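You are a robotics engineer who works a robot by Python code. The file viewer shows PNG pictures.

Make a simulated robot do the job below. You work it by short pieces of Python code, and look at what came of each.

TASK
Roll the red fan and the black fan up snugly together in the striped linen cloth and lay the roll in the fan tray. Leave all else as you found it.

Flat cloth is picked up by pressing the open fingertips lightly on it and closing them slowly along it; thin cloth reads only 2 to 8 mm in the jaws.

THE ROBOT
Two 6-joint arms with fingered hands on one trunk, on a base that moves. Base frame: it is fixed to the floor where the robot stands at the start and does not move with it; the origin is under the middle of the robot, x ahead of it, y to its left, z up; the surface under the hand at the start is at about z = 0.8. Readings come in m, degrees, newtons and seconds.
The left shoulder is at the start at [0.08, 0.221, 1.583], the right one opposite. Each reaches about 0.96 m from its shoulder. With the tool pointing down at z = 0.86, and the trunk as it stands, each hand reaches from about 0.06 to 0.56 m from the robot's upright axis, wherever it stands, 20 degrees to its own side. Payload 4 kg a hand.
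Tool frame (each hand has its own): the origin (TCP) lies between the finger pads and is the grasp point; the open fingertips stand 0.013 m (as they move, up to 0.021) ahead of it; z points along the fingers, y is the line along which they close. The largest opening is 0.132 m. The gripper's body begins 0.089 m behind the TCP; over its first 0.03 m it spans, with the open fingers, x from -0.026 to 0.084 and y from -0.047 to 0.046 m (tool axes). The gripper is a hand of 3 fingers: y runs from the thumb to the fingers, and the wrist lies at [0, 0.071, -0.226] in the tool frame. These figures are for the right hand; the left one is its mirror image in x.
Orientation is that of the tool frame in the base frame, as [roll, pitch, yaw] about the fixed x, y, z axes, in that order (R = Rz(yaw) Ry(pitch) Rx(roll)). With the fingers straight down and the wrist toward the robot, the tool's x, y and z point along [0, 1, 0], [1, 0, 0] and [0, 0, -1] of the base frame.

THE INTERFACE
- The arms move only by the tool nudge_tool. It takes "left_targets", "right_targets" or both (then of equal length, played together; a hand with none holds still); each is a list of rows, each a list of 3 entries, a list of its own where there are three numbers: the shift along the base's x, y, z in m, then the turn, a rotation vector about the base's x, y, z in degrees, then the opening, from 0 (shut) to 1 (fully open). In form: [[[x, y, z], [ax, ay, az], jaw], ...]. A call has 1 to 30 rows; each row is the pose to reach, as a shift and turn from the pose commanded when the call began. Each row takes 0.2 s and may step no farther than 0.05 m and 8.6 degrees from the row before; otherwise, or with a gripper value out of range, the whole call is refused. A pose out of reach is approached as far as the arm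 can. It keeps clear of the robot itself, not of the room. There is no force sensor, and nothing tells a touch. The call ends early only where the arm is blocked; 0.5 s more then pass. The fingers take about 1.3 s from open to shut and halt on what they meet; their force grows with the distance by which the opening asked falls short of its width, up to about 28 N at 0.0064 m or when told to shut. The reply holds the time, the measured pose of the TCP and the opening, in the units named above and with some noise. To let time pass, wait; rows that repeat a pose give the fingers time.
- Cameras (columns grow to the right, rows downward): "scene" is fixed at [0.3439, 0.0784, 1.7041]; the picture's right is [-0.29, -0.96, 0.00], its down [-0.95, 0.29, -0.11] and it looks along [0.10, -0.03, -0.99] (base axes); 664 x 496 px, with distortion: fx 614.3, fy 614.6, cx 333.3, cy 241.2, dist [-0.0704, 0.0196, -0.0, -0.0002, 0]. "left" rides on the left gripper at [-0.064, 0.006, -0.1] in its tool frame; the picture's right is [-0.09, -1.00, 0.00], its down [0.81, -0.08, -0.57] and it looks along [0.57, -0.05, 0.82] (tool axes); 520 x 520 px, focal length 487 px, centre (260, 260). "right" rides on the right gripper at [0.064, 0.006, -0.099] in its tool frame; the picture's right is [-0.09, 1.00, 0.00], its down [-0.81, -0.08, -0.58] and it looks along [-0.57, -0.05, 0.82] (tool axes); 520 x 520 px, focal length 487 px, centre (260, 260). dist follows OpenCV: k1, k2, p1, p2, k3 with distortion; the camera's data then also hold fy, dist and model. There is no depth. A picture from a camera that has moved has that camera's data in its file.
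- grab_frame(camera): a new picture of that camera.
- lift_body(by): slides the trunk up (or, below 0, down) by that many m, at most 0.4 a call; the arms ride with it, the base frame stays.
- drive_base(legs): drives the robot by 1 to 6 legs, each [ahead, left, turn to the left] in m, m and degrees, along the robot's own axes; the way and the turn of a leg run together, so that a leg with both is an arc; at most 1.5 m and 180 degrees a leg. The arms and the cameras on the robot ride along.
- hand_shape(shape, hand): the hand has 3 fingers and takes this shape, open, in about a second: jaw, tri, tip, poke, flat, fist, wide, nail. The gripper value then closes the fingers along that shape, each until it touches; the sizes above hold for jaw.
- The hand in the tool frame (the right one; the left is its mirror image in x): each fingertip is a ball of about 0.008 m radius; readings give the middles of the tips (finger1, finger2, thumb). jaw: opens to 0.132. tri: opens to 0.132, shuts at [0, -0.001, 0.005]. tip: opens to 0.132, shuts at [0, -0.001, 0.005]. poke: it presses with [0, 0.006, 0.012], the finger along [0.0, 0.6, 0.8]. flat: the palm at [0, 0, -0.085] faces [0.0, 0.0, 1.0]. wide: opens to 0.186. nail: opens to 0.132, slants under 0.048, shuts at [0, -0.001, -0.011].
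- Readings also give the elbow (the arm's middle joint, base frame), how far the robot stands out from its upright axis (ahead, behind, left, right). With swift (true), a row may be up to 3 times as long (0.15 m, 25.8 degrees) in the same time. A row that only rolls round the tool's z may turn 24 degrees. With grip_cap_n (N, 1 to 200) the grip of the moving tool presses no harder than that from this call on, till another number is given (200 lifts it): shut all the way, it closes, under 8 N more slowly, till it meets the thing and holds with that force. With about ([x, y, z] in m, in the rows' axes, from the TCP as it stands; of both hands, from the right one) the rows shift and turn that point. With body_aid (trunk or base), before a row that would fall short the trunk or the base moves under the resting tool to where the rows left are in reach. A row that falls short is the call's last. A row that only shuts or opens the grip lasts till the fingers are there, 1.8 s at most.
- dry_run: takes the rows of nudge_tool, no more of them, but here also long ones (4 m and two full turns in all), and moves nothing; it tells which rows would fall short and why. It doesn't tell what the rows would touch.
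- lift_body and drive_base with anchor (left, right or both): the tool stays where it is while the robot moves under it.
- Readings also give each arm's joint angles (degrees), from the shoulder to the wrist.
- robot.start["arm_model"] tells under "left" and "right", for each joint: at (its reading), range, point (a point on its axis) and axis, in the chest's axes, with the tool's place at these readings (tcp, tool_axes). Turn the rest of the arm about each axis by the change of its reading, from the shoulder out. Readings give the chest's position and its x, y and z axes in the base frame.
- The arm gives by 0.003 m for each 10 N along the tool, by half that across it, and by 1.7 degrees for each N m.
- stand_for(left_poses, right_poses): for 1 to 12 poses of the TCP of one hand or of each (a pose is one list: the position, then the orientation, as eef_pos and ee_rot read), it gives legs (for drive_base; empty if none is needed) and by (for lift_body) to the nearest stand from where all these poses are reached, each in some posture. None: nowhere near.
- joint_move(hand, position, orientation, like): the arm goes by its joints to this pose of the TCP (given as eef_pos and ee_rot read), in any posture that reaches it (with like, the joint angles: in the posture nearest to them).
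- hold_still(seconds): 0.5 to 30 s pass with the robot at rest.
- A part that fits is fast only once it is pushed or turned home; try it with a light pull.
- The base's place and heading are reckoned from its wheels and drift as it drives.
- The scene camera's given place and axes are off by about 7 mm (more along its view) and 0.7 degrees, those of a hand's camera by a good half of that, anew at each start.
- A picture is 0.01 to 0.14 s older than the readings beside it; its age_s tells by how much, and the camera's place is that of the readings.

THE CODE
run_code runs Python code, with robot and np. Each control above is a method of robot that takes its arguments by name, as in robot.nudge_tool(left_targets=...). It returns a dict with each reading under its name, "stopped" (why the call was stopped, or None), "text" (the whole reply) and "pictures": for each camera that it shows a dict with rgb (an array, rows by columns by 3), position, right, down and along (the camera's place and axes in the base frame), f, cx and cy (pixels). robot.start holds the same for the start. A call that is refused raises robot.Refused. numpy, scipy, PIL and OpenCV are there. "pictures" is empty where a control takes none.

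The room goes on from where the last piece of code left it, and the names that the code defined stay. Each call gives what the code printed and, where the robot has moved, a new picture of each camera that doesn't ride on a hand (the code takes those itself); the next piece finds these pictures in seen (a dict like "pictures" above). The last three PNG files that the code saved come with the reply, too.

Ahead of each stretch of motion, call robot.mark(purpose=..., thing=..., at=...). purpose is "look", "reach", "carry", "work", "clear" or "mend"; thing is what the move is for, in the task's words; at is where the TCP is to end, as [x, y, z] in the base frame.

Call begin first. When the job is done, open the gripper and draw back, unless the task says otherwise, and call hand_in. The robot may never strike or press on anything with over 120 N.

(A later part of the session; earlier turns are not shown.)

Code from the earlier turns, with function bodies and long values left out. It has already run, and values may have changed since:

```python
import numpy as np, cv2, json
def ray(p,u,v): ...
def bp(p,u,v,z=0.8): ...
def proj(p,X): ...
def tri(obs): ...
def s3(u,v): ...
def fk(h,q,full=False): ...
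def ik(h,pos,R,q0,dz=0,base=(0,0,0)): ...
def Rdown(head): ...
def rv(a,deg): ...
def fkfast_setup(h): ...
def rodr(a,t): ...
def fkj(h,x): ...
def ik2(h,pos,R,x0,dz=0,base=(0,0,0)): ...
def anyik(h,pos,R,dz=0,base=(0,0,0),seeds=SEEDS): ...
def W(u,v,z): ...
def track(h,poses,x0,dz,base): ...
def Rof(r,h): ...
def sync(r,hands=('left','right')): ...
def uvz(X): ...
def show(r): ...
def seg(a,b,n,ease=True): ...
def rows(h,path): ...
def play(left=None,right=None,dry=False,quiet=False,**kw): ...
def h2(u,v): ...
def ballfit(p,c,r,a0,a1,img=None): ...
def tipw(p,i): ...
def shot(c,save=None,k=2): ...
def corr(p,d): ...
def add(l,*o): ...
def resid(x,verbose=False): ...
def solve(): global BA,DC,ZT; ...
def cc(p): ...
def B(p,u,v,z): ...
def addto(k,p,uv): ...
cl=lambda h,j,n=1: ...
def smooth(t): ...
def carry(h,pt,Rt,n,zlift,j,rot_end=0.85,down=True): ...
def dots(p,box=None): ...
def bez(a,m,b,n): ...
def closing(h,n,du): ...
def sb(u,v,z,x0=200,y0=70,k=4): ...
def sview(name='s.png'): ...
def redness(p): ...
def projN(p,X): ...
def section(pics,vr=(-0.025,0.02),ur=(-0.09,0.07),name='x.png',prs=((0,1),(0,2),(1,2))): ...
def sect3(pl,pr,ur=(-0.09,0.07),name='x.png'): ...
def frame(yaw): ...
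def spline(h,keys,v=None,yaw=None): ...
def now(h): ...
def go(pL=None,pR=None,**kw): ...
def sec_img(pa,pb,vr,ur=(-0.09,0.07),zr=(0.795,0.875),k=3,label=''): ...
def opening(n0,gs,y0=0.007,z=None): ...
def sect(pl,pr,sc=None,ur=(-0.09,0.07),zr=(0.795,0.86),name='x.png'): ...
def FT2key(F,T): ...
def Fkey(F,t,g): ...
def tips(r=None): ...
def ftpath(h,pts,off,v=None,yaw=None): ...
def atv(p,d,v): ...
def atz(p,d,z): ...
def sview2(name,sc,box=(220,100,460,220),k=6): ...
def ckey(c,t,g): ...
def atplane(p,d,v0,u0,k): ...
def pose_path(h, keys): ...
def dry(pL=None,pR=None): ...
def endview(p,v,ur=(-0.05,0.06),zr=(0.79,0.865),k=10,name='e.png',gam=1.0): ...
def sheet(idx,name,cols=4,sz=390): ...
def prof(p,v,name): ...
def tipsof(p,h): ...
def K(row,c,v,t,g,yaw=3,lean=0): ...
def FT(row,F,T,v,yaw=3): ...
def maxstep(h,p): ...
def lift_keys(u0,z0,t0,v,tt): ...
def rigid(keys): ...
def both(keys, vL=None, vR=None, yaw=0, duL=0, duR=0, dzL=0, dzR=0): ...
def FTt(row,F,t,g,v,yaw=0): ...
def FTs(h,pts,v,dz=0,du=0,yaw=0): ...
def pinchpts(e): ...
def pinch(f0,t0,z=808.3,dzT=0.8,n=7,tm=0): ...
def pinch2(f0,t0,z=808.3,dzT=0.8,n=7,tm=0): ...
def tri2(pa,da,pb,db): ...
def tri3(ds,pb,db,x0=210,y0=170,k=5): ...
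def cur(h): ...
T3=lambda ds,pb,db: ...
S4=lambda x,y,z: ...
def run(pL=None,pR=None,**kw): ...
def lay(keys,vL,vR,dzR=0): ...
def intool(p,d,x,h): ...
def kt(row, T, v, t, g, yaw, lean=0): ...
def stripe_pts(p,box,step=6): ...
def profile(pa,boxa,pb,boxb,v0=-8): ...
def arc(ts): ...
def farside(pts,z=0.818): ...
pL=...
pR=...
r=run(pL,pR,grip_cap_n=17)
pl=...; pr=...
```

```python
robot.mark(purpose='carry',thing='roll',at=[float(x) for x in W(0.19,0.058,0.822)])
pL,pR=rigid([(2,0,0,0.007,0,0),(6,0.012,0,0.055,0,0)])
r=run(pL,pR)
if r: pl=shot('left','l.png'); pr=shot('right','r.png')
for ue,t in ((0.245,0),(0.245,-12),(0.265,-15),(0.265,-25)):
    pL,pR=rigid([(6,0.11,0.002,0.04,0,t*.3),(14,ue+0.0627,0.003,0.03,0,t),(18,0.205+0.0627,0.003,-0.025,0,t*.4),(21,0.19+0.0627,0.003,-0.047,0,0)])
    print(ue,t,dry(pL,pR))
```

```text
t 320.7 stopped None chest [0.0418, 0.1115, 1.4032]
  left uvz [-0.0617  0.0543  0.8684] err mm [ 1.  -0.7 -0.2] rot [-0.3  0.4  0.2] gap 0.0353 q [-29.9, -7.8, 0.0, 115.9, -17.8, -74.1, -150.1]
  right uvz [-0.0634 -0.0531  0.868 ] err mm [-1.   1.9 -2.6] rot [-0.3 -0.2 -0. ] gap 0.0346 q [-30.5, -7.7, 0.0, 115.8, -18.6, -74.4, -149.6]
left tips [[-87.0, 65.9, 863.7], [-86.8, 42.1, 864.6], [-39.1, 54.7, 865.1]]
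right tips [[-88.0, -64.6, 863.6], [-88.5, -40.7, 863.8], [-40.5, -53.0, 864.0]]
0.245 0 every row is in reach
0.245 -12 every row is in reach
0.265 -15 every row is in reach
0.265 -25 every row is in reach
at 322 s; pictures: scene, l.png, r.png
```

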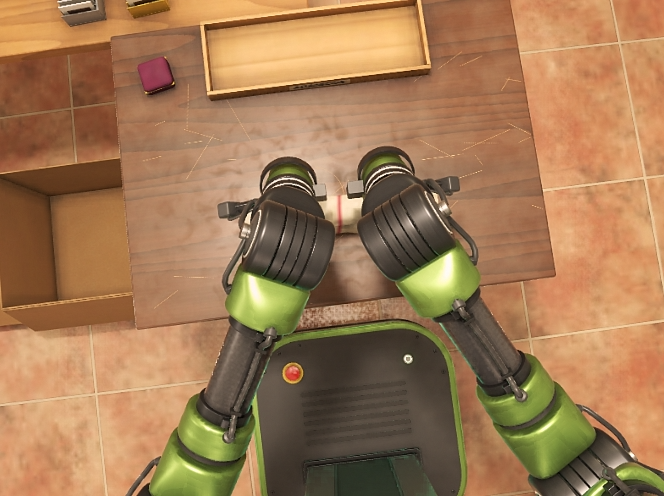

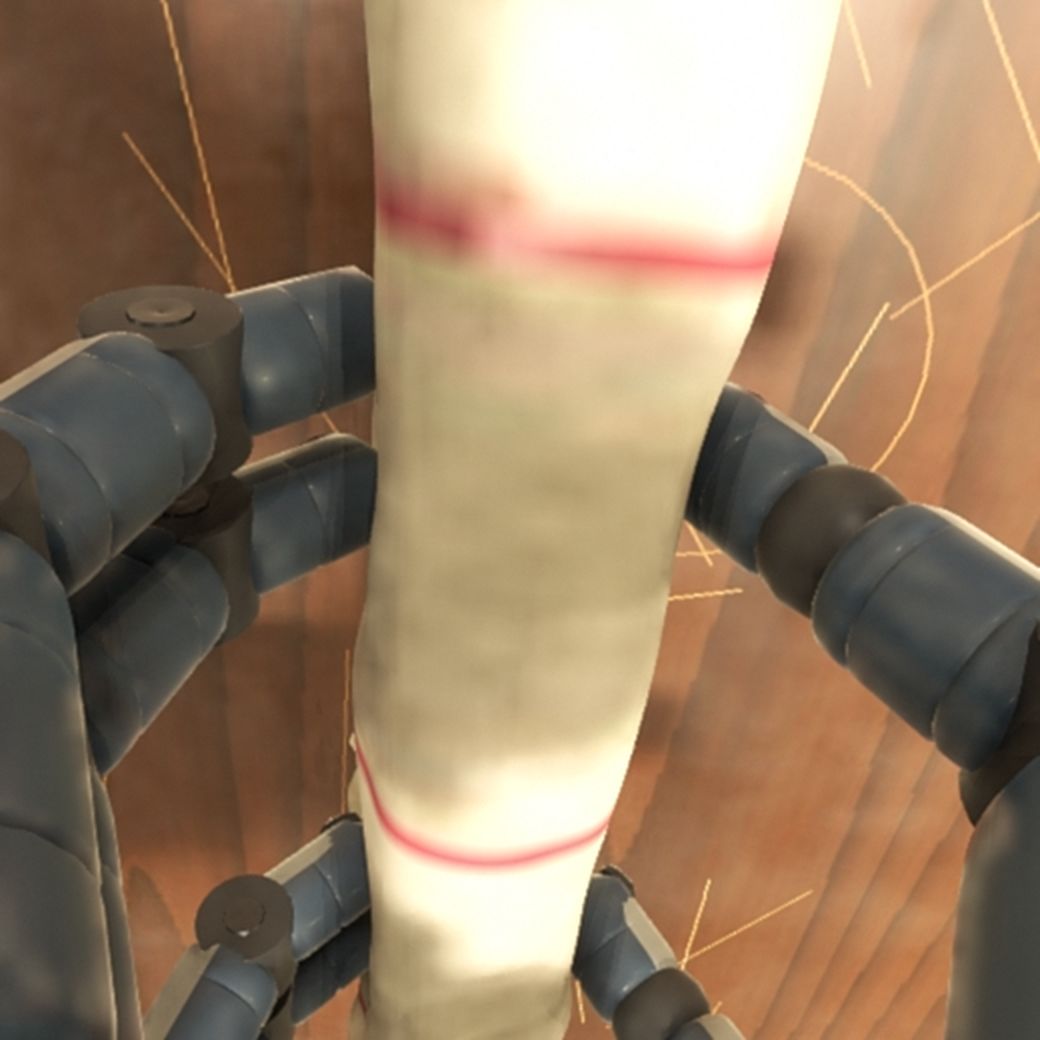

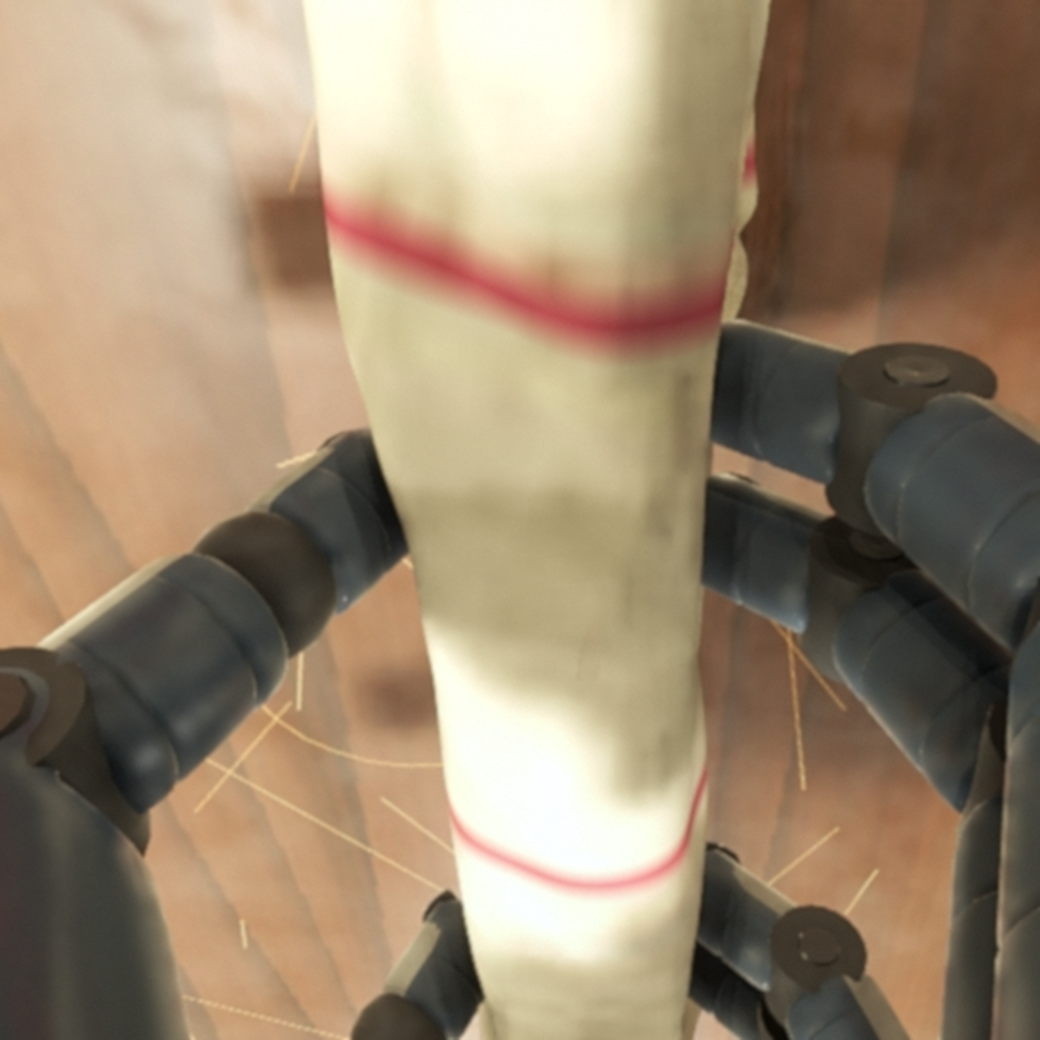

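```python
uc=(cur('left')[1]+cur('right')[1])/2; zc=0.8682; print(uc)
pL,pR=rigid([(4,0.05,0.001,0.034,0,-1),(9,0.19,0.003,0.050,0,-5),(13,0.228-uc,0.004,0.040,0,-9),(15,0.237-uc,0.004,0.022,0,-10)])
r=run(pL,pR)
if r: pl=shot('left','l.png'); pr=shot('right','r.png'); sc=shot('scene'); sview2('s.png',sc,(180,0,460,160),5)
```

```text
-0.06255952417647612
t 329.9 stopped None chest [0.0448, 0.111, 1.4035]
  left uvz [0.2373 0.058  0.8907] err mm [ 0.4 -1.   0.1] rot [-0.   0.2 -0.1] gap 0.0351 q [-16.4, 29.6, 0.0, 68.3, -14.5, -51.4, -159.4]
  right uvz [ 0.2379 -0.0501  0.89  ] err mm [ 0.8  0.9 -2.6] rot [-0.  -0.2 -0.2] gap 0.0349 q [-17.3, 29.8, 0.0, 67.9, -15.8, -51.6, -157.6]
left tips [[213.3, 69.8, 881.6], [212.8, 46.2, 883.6], [260.1, 58.3, 891.5]]
right tips [[214.4, -61.5, 881.4], [214.0, -37.6, 881.6], [261.2, -50.1, 890.0]]
at 331 s; pictures: scene, l.png, r.png, s.png
```

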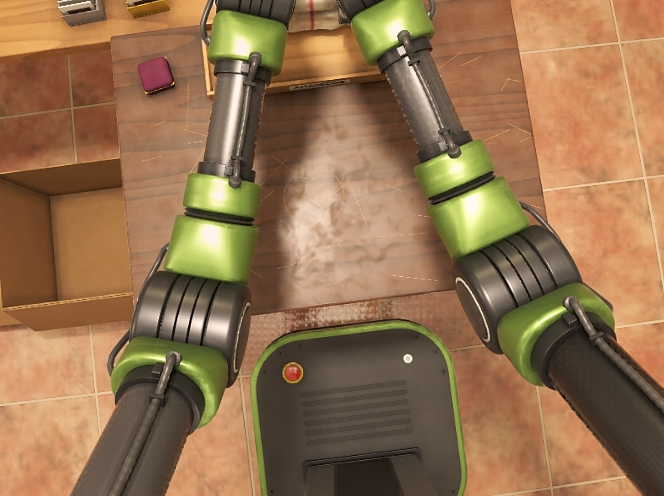

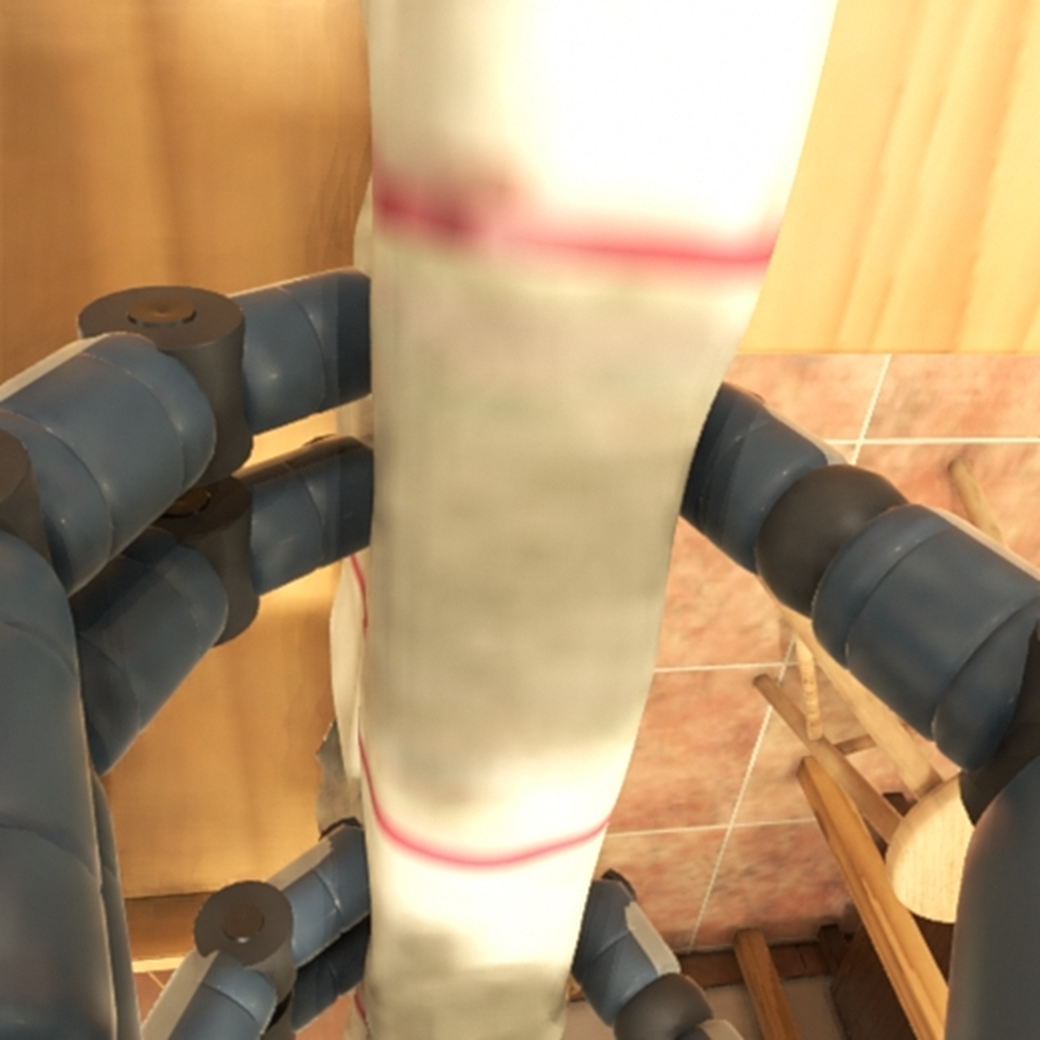

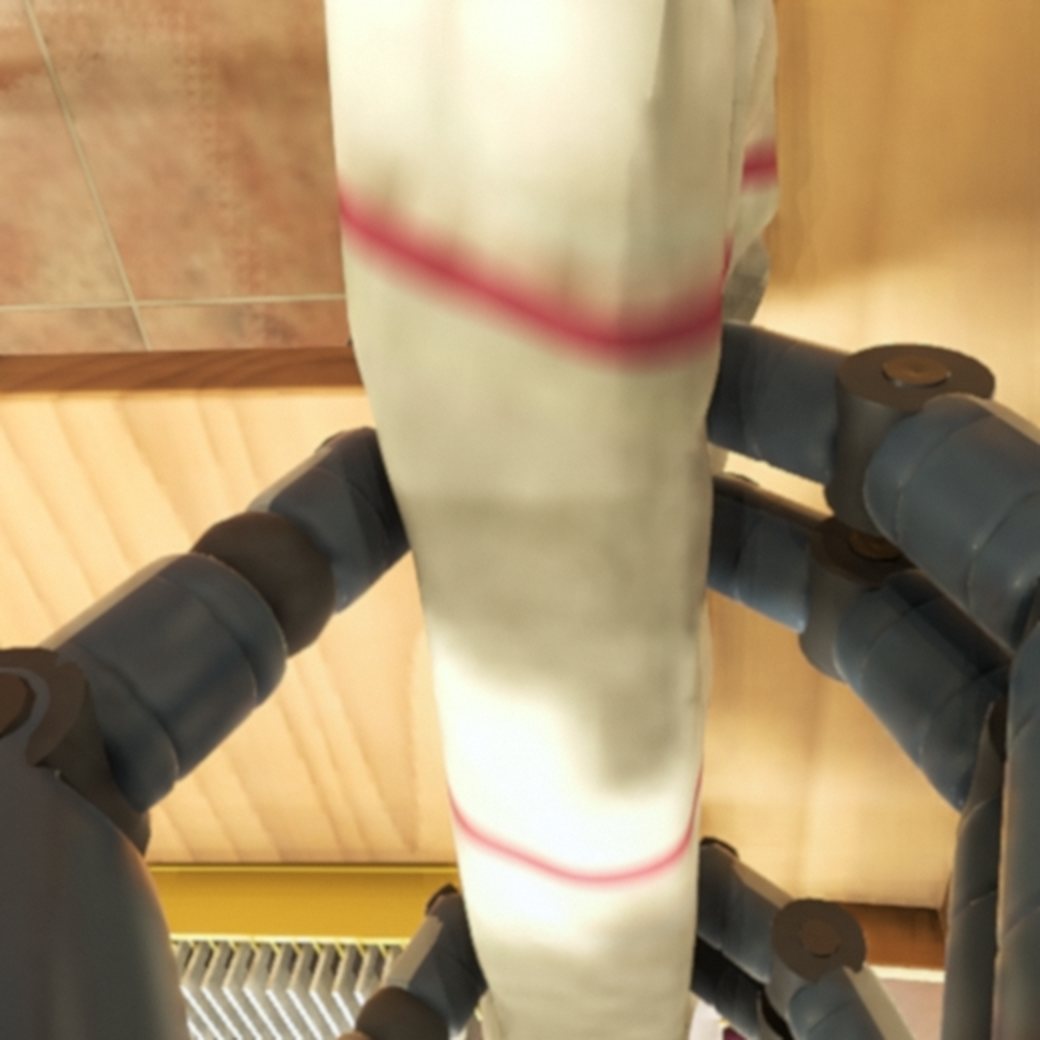

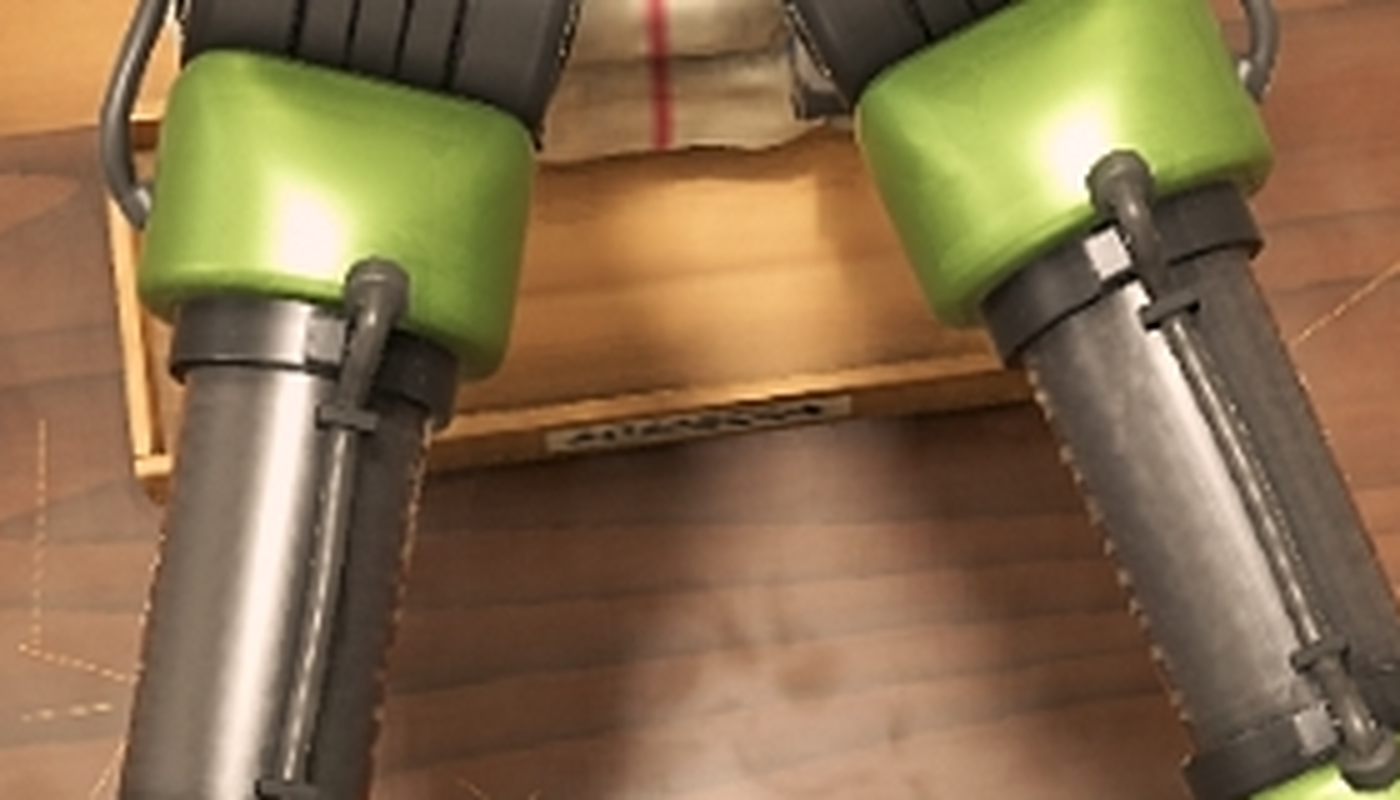

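```python
print(tri3((662,150),pl,(353,556),180,0,5), tri3((660,60),pl,(366,625),180,0,5))
for z in (0.82,0.83,0.84): print(atz(pl,(353,556),z),atz(pl,(331,640),z),atz(pl,(318,755),z),atz(pr,(777,158),z),atz(pl,(355,235),z))
for x,y in [(440,420),(1010,352),(137,458)]: print(np.round(1000*sb(x,y,0.8285,180,0,5),1))
```

```text
([215.3, 1.5, 842.9], np.float64(8.6)) ([217.5, 5.5, 866.6], np.float64(5.0))
[215.1 -17.3 820. ] [209.6 -43.  820. ] [205.2 -84.7 820. ] [202.6 -69.4 820. ] [216.5  56.5 820. ]
[215.2  -9.1 830. ] [210.  -33.3 830. ] [205.8 -72.6 830. ] [203.5 -72.3 830. ] [216.5  60.4 830. ]
[215.3  -0.9 840. ] [210.4 -23.6 840. ] [206.5 -60.4 840. ] [204.4 -75.3 840. ] [216.5  64.2 840. ]
[139.   78.7 828.5]
[139.8 -88.3 828.5]
[138.5 167.7 828.5]
at 331 s; pictures: none, as the robot has not moved
```

```python
uc=(cur('left')[1]+cur('right')[1])/2; zc=0.8903
way=[(3,0.264,0.902,-12),(6,0.286,0.890,-14),(8,0.286,0.868,-12),(11,0.260,0.853,-6),(14,0.225,0.848,-2),(16,0.206,0.844,0),(18,0.196,0.834,0),(21,0.1915,0.8245,0)]
pL,pR=rigid([(n,u-uc,0,z-zc,0,t+10) for n,u,z,t in way])
tipsof([pR[i] for i in (7,10,13,15,17,20)],'right')
r=run(pL,pR)
if r: pl=shot('left','l.png'); pr=shot('right','r.png'); sc=shot('scene'); sview2('s.png',sc,(180,0,460,160),5)
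```

```text
[[265, -63, 861], [265, -39, 862], [309, -51, 870]]
[[238, -63, 849], [238, -39, 849], [283, -51, 853]]
[[203, -63, 845], [203, -39, 846], [248, -51, 846]]
[[183, -63, 842], [183, -39, 842], [228, -51, 842]]
[[173, -63, 832], [173, -39, 832], [218, -51, 832]]
[[169, -63, 822], [169, -39, 823], [214, -51, 822]]
t 339.2 stopped None chest [0.0446, 0.111, 1.4035]
  left uvz [0.1902 0.0579 0.8252] err mm [-1.2 -1.1  0.4] rot [-0.2  0.3  0.2] gap 0.0351 q [-16.5, 28.6, 0.0, 61.5, -11.7, -53.2, -159.1]
  right uvz [ 0.1931 -0.0488  0.8252] err mm [ 1.5  2.2 -1.6] rot [-0.1 -0.2 -0.2] gap 0.0342 q [-17.6, 29.3, 0.0, 60.3, -13.0, -53.1, -157.4]
left tips [[164.9, 69.5, 820.4], [164.9, 45.9, 822.5], [212.8, 58.3, 822.0]]
right tips [[167.4, -61.6, 822.2], [168.1, -36.3, 821.1], [216.0, -48.8, 821.2]]
at 340 s; pictures: scene, l.png, r.png, s.png
```

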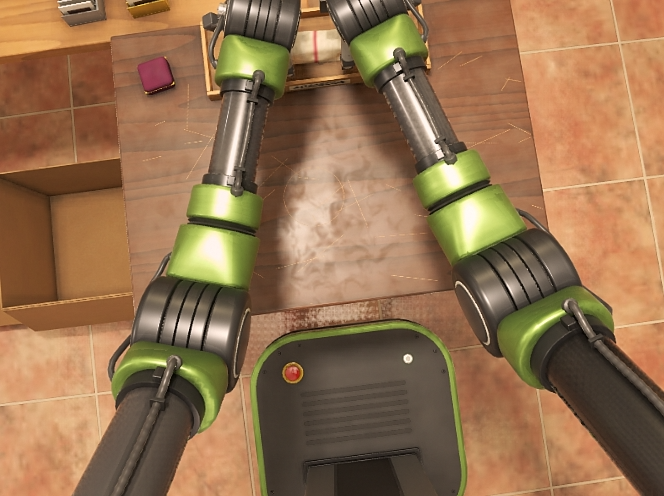

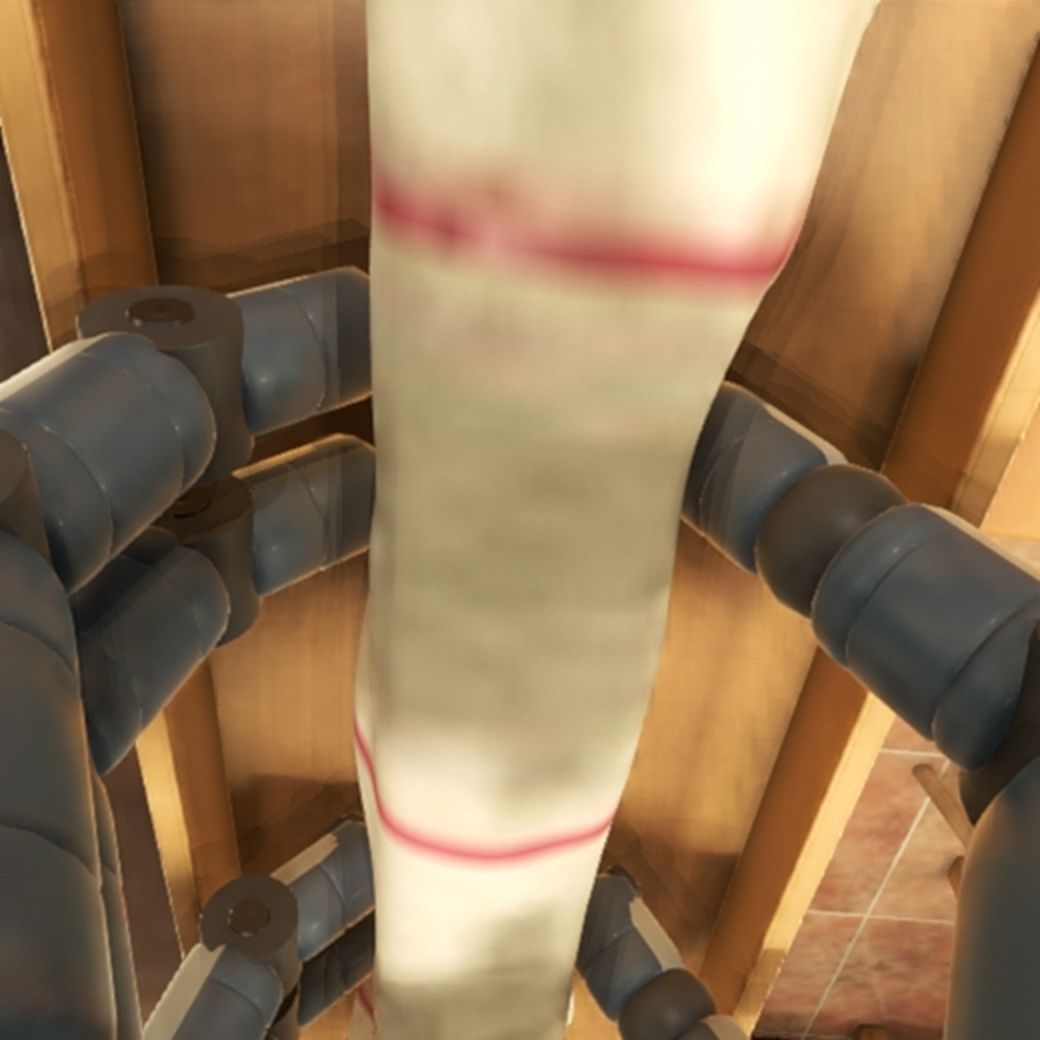

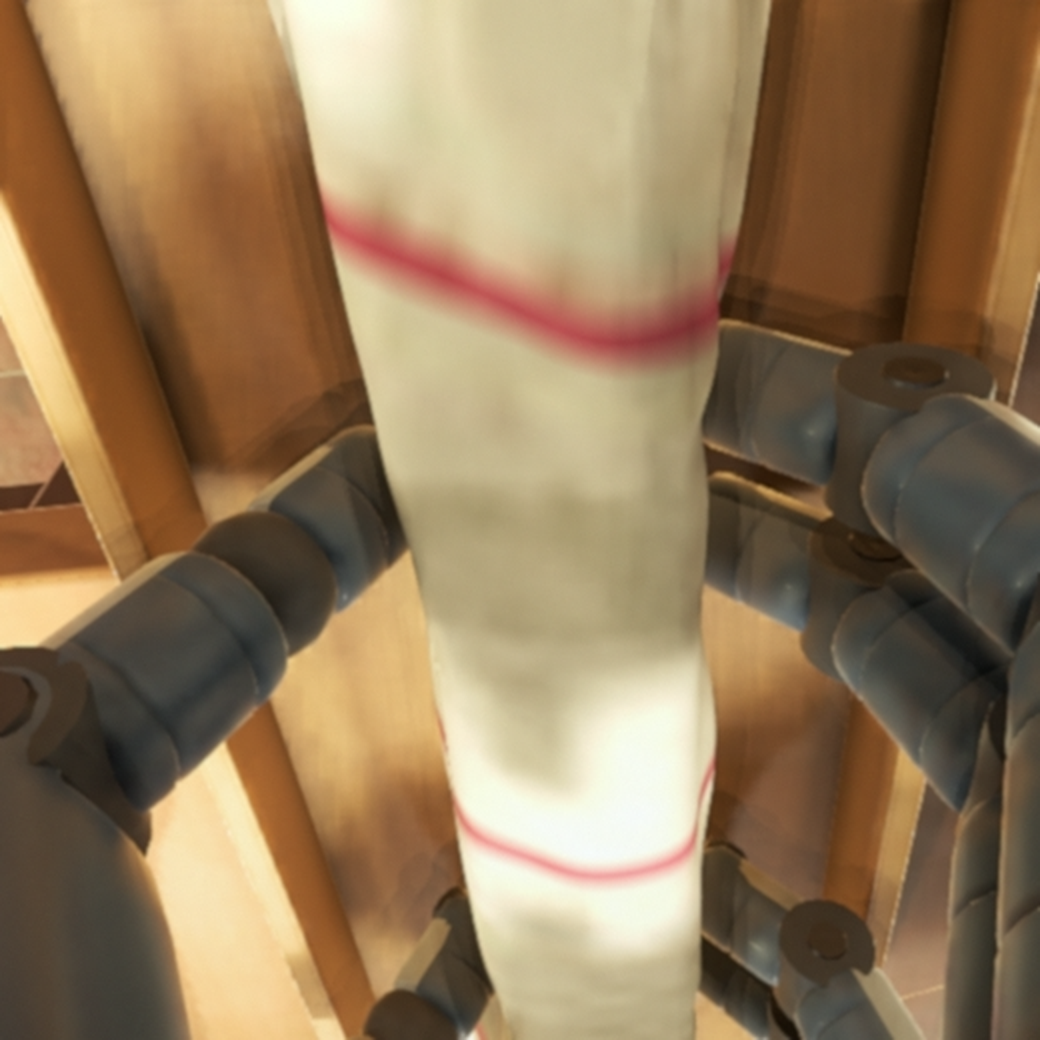

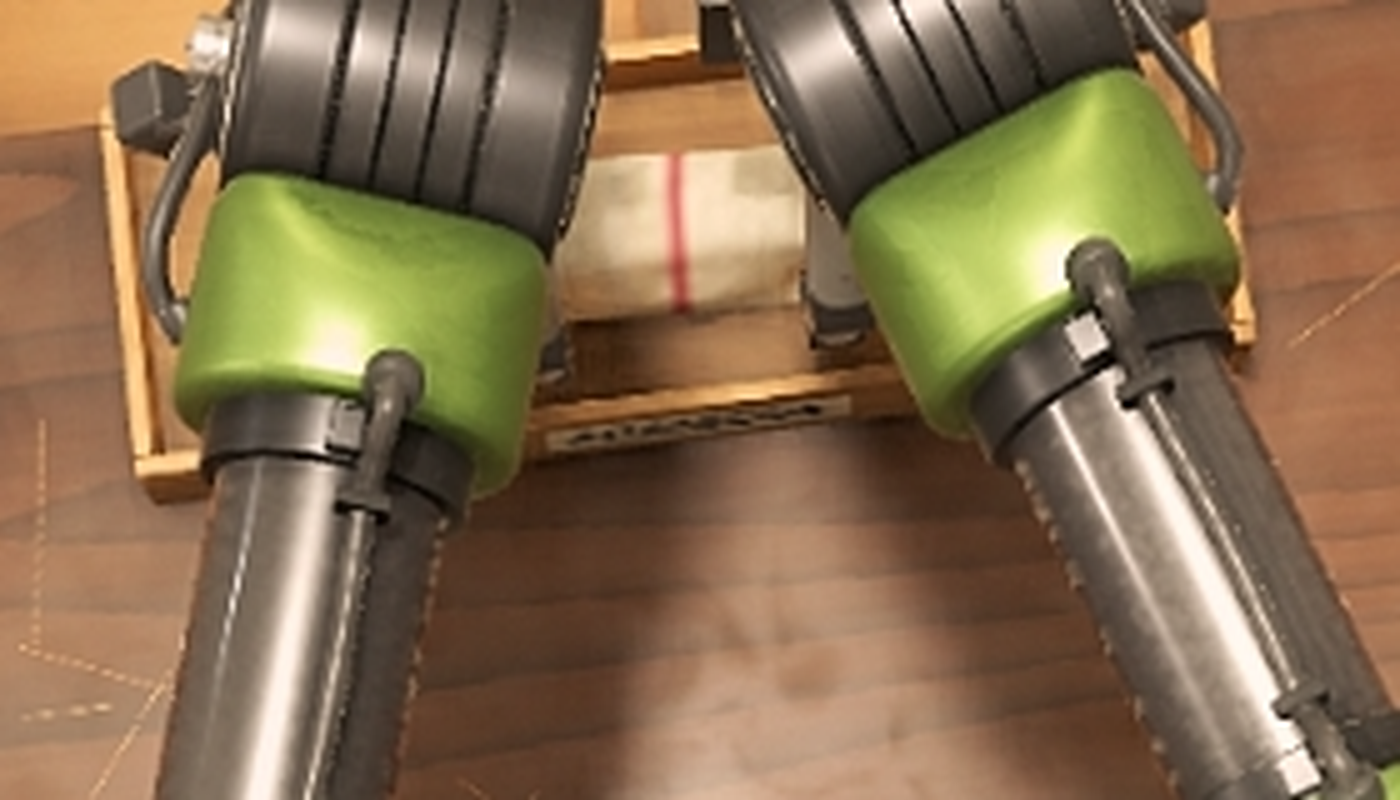

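```python
pL,pR=rigid([(2,-0.0003,0,-0.0032,0,0)])
r=run(pL,pR)
robot.mark(purpose='clear',thing='roll',at=[float(x) for x in W(0.19,0.062,0.88)])
cl,cr=cur('left'),cur('right')
def rel(c,s): 
    return [c,(1,c[1],c[2],c[3],c[4],c[5],c[6],34),(4,c[1],c[2],c[3]+0.001,c[4],c[5],c[6],44),(7,c[1],c[2],c[3]+0.016,c[4],c[5],c[6],54),(11,c[1]-0.002,c[2]+s*0.008,c[3]+0.06,0,0,0,62)]
pL=pose_path('left',rel(cl,1)); pR=pose_path('right',rel(cr,-1))
r=run(pL,pR)
if r: pl=shot('left','l.png'); pr=shot('right','r.png'); sc=shot('scene'); sview2('s.png',sc,(180,0,460,160),5)
```

```text
t 344.8 stopped None chest [0.0445, 0.1111, 1.4035]
  left uvz [0.1912 0.0583 0.8213] err mm [ 0.1 -0.7 -0.3] rot [-0.2  0.3  0.2] gap 0.0351 q [-16.5, 28.7, 0.0, 60.7, -11.8, -52.6, -159.0]
  right uvz [ 0.1909 -0.0493  0.8226] err mm [-0.4  1.7 -1. ] rot [-0.2 -0.2 -0.3] gap 0.0342 q [-17.6, 29.3, 0.0, 59.8, -13.2, -52.7, -157.2]
left tips [[165.9, 69.9, 816.5], [165.9, 46.3, 818.6], [213.8, 58.7, 818.1]]
right tips [[165.3, -62.1, 819.6], [166.0, -36.8, 818.5], [214.8, -49.8, 818.5]]
t 347.8 stopped None chest [0.0444, 0.1111, 1.4033]
  left uvz [0.1896 0.0685 0.8812] err mm [ 0.5  1.5 -0.4] rot [-0.2 -0.   0.1] gap 0.061 q [-16.3, 26.4, 0.0, 73.9, -11.6, -61.8, -161.6]
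  right uvz [ 0.1894 -0.0587  0.8821] err mm [ 0.1  0.3 -1.5] rot [-0.1 -0.4 -0.2] gap 0.0611 q [-17.5, 26.9, 0.0, 73.1, -13.2, -61.5, -160.0]
left tips [[151.5, 79.9, 876.3], [150.4, 57.1, 876.8], [229.8, 67.6, 877.1]]
right tips [[149.8, -70.8, 876.7], [150.1, -46.8, 877.0], [229.2, -59.6, 878.0]]
at 348 s; pictures: scene, l.png, r.png, s.png
```

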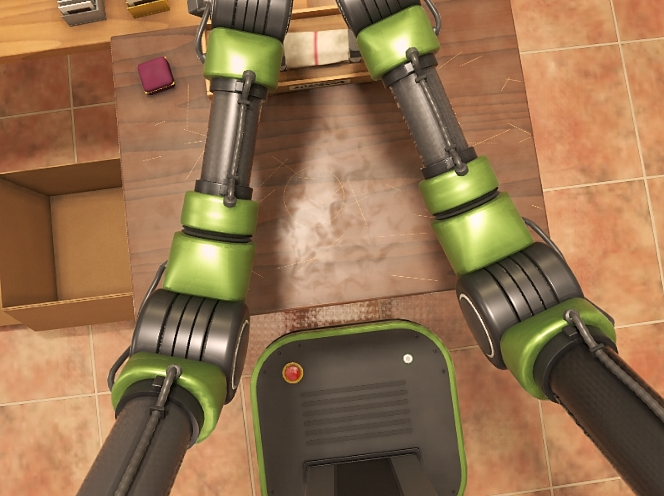

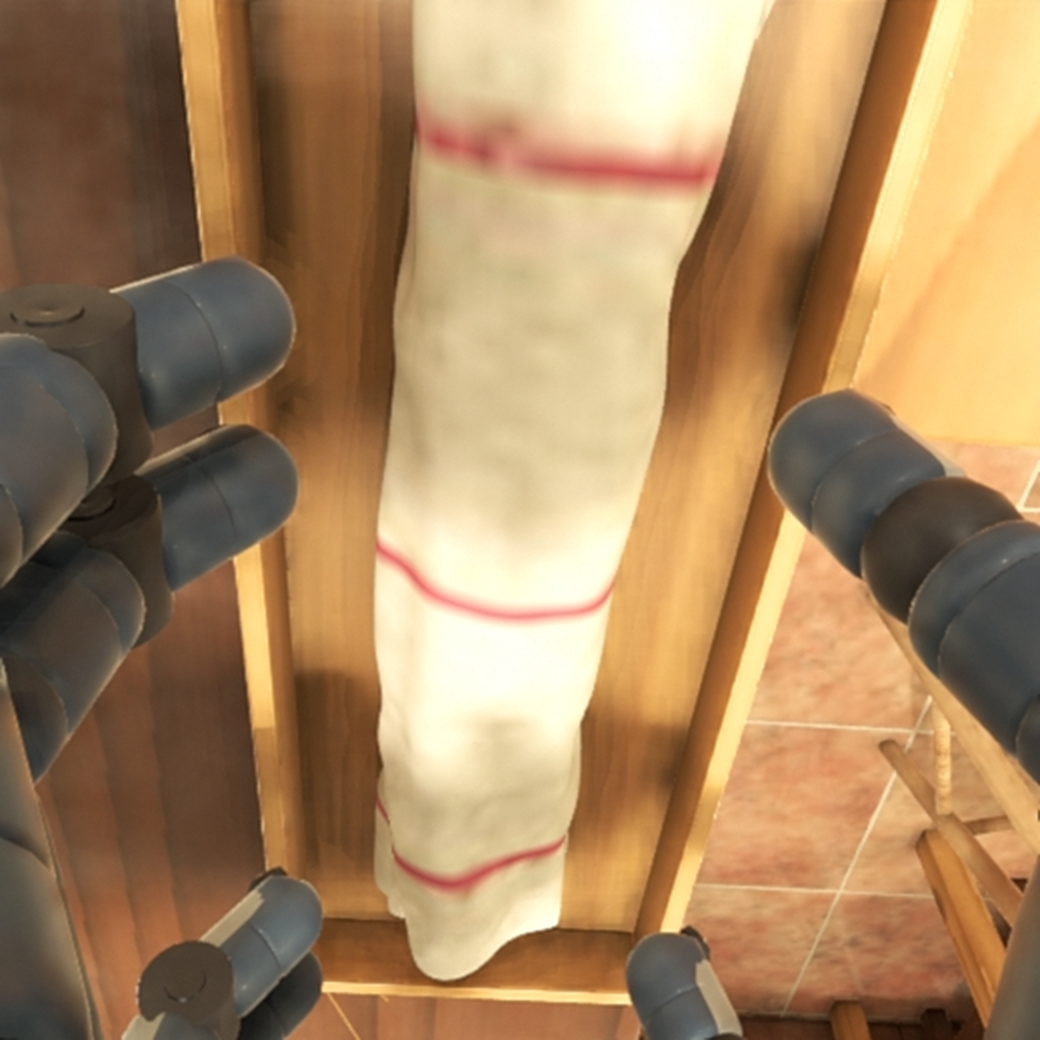

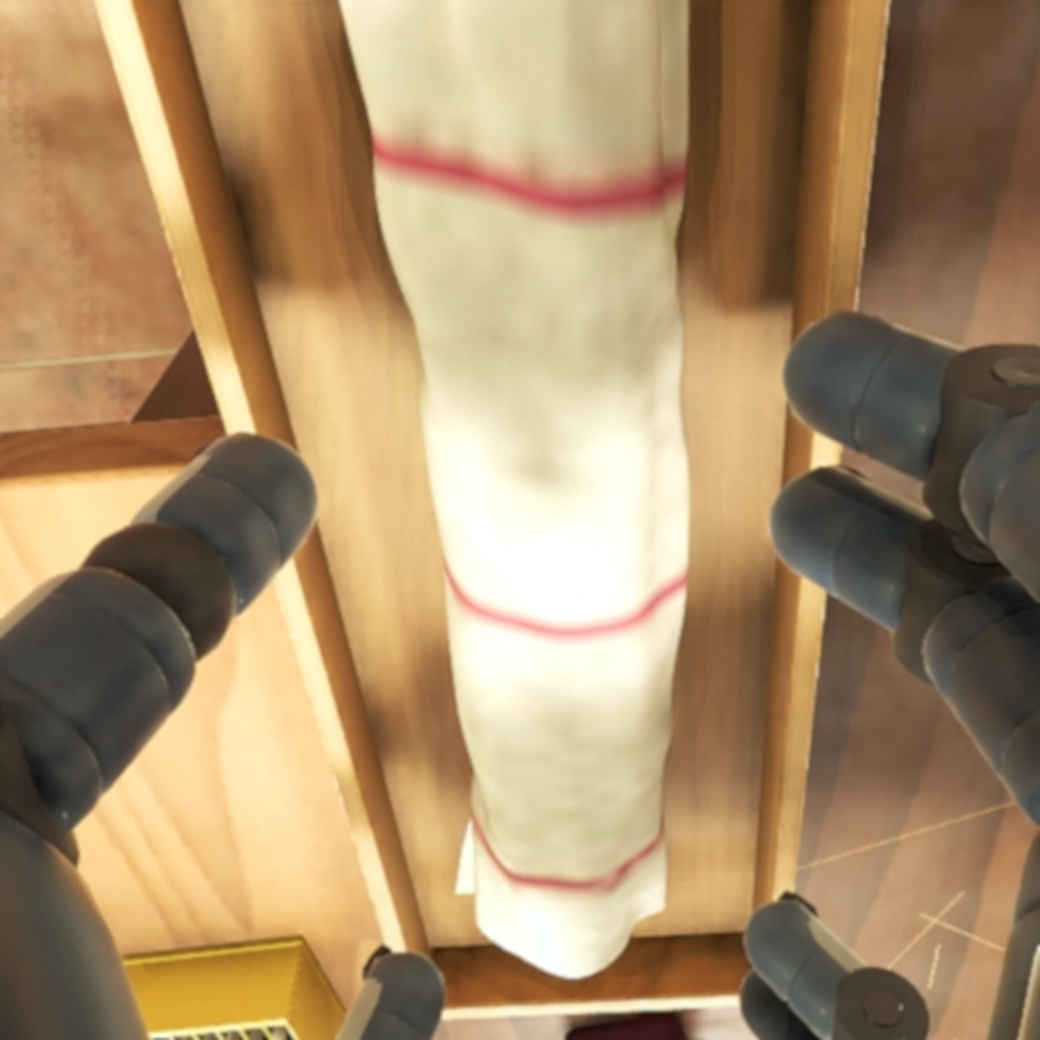

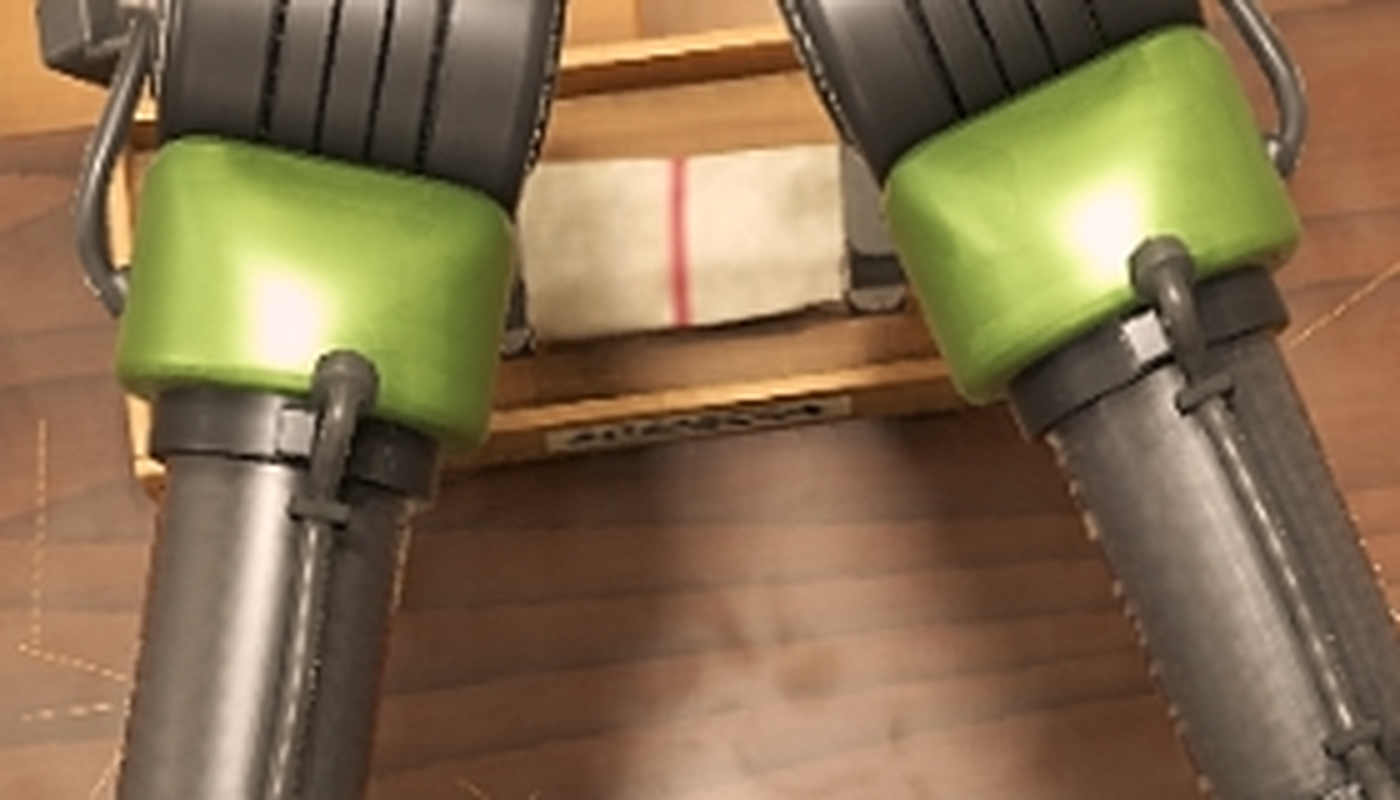

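```python
robot.mark(purpose='clear',thing='roll',at=[float(x) for x in W(0.17,0.2,0.895)])
pL=pose_path('left',[cur('left'),(5,0.183,0.135,0.893,0,-8,5,80),(10,0.172,0.205,0.893,0,-20,10,96)])
pR=pose_path('right',[cur('right'),(5,0.183,-0.130,0.894,0,8,-5,80),(10,0.172,-0.205,0.894,0,20,-10,96)])
r=run(pL,pR)
if r: pl=shot('left','l.png'); pr=shot('right','r.png'); sc=shot('scene'); sview2('s.png',sc,(180,0,460,160),5)
```

```text
t 350.6 stopped None chest [0.0444, 0.1111, 1.4033]
  left uvz [0.1732 0.2049 0.8933] err mm [ 1.2 -0.1  0.3] rot [-0.3 -0.1 -0.1] gap 0.0953 q [5.6, 18.6, 0.0, 85.5, 14.2, -62.1, -170.1]
  right uvz [ 0.1727 -0.2036  0.8927] err mm [ 0.7  1.4 -1.3] rot [-0.1 -0.1 -0.1] gap 0.0961 q [5.2, 18.3, 0.0, 85.9, 13.4, -61.8, -169.5]
left tips [[116.9, 204.7, 884.8], [120.5, 182.2, 892.6], [229.4, 214.2, 889.4]]
right tips [[117.0, -203.3, 884.3], [119.8, -180.9, 892.2], [229.3, -212.7, 889.1]]
at 351 s; pictures: scene, l.png, r.png, s.png
```

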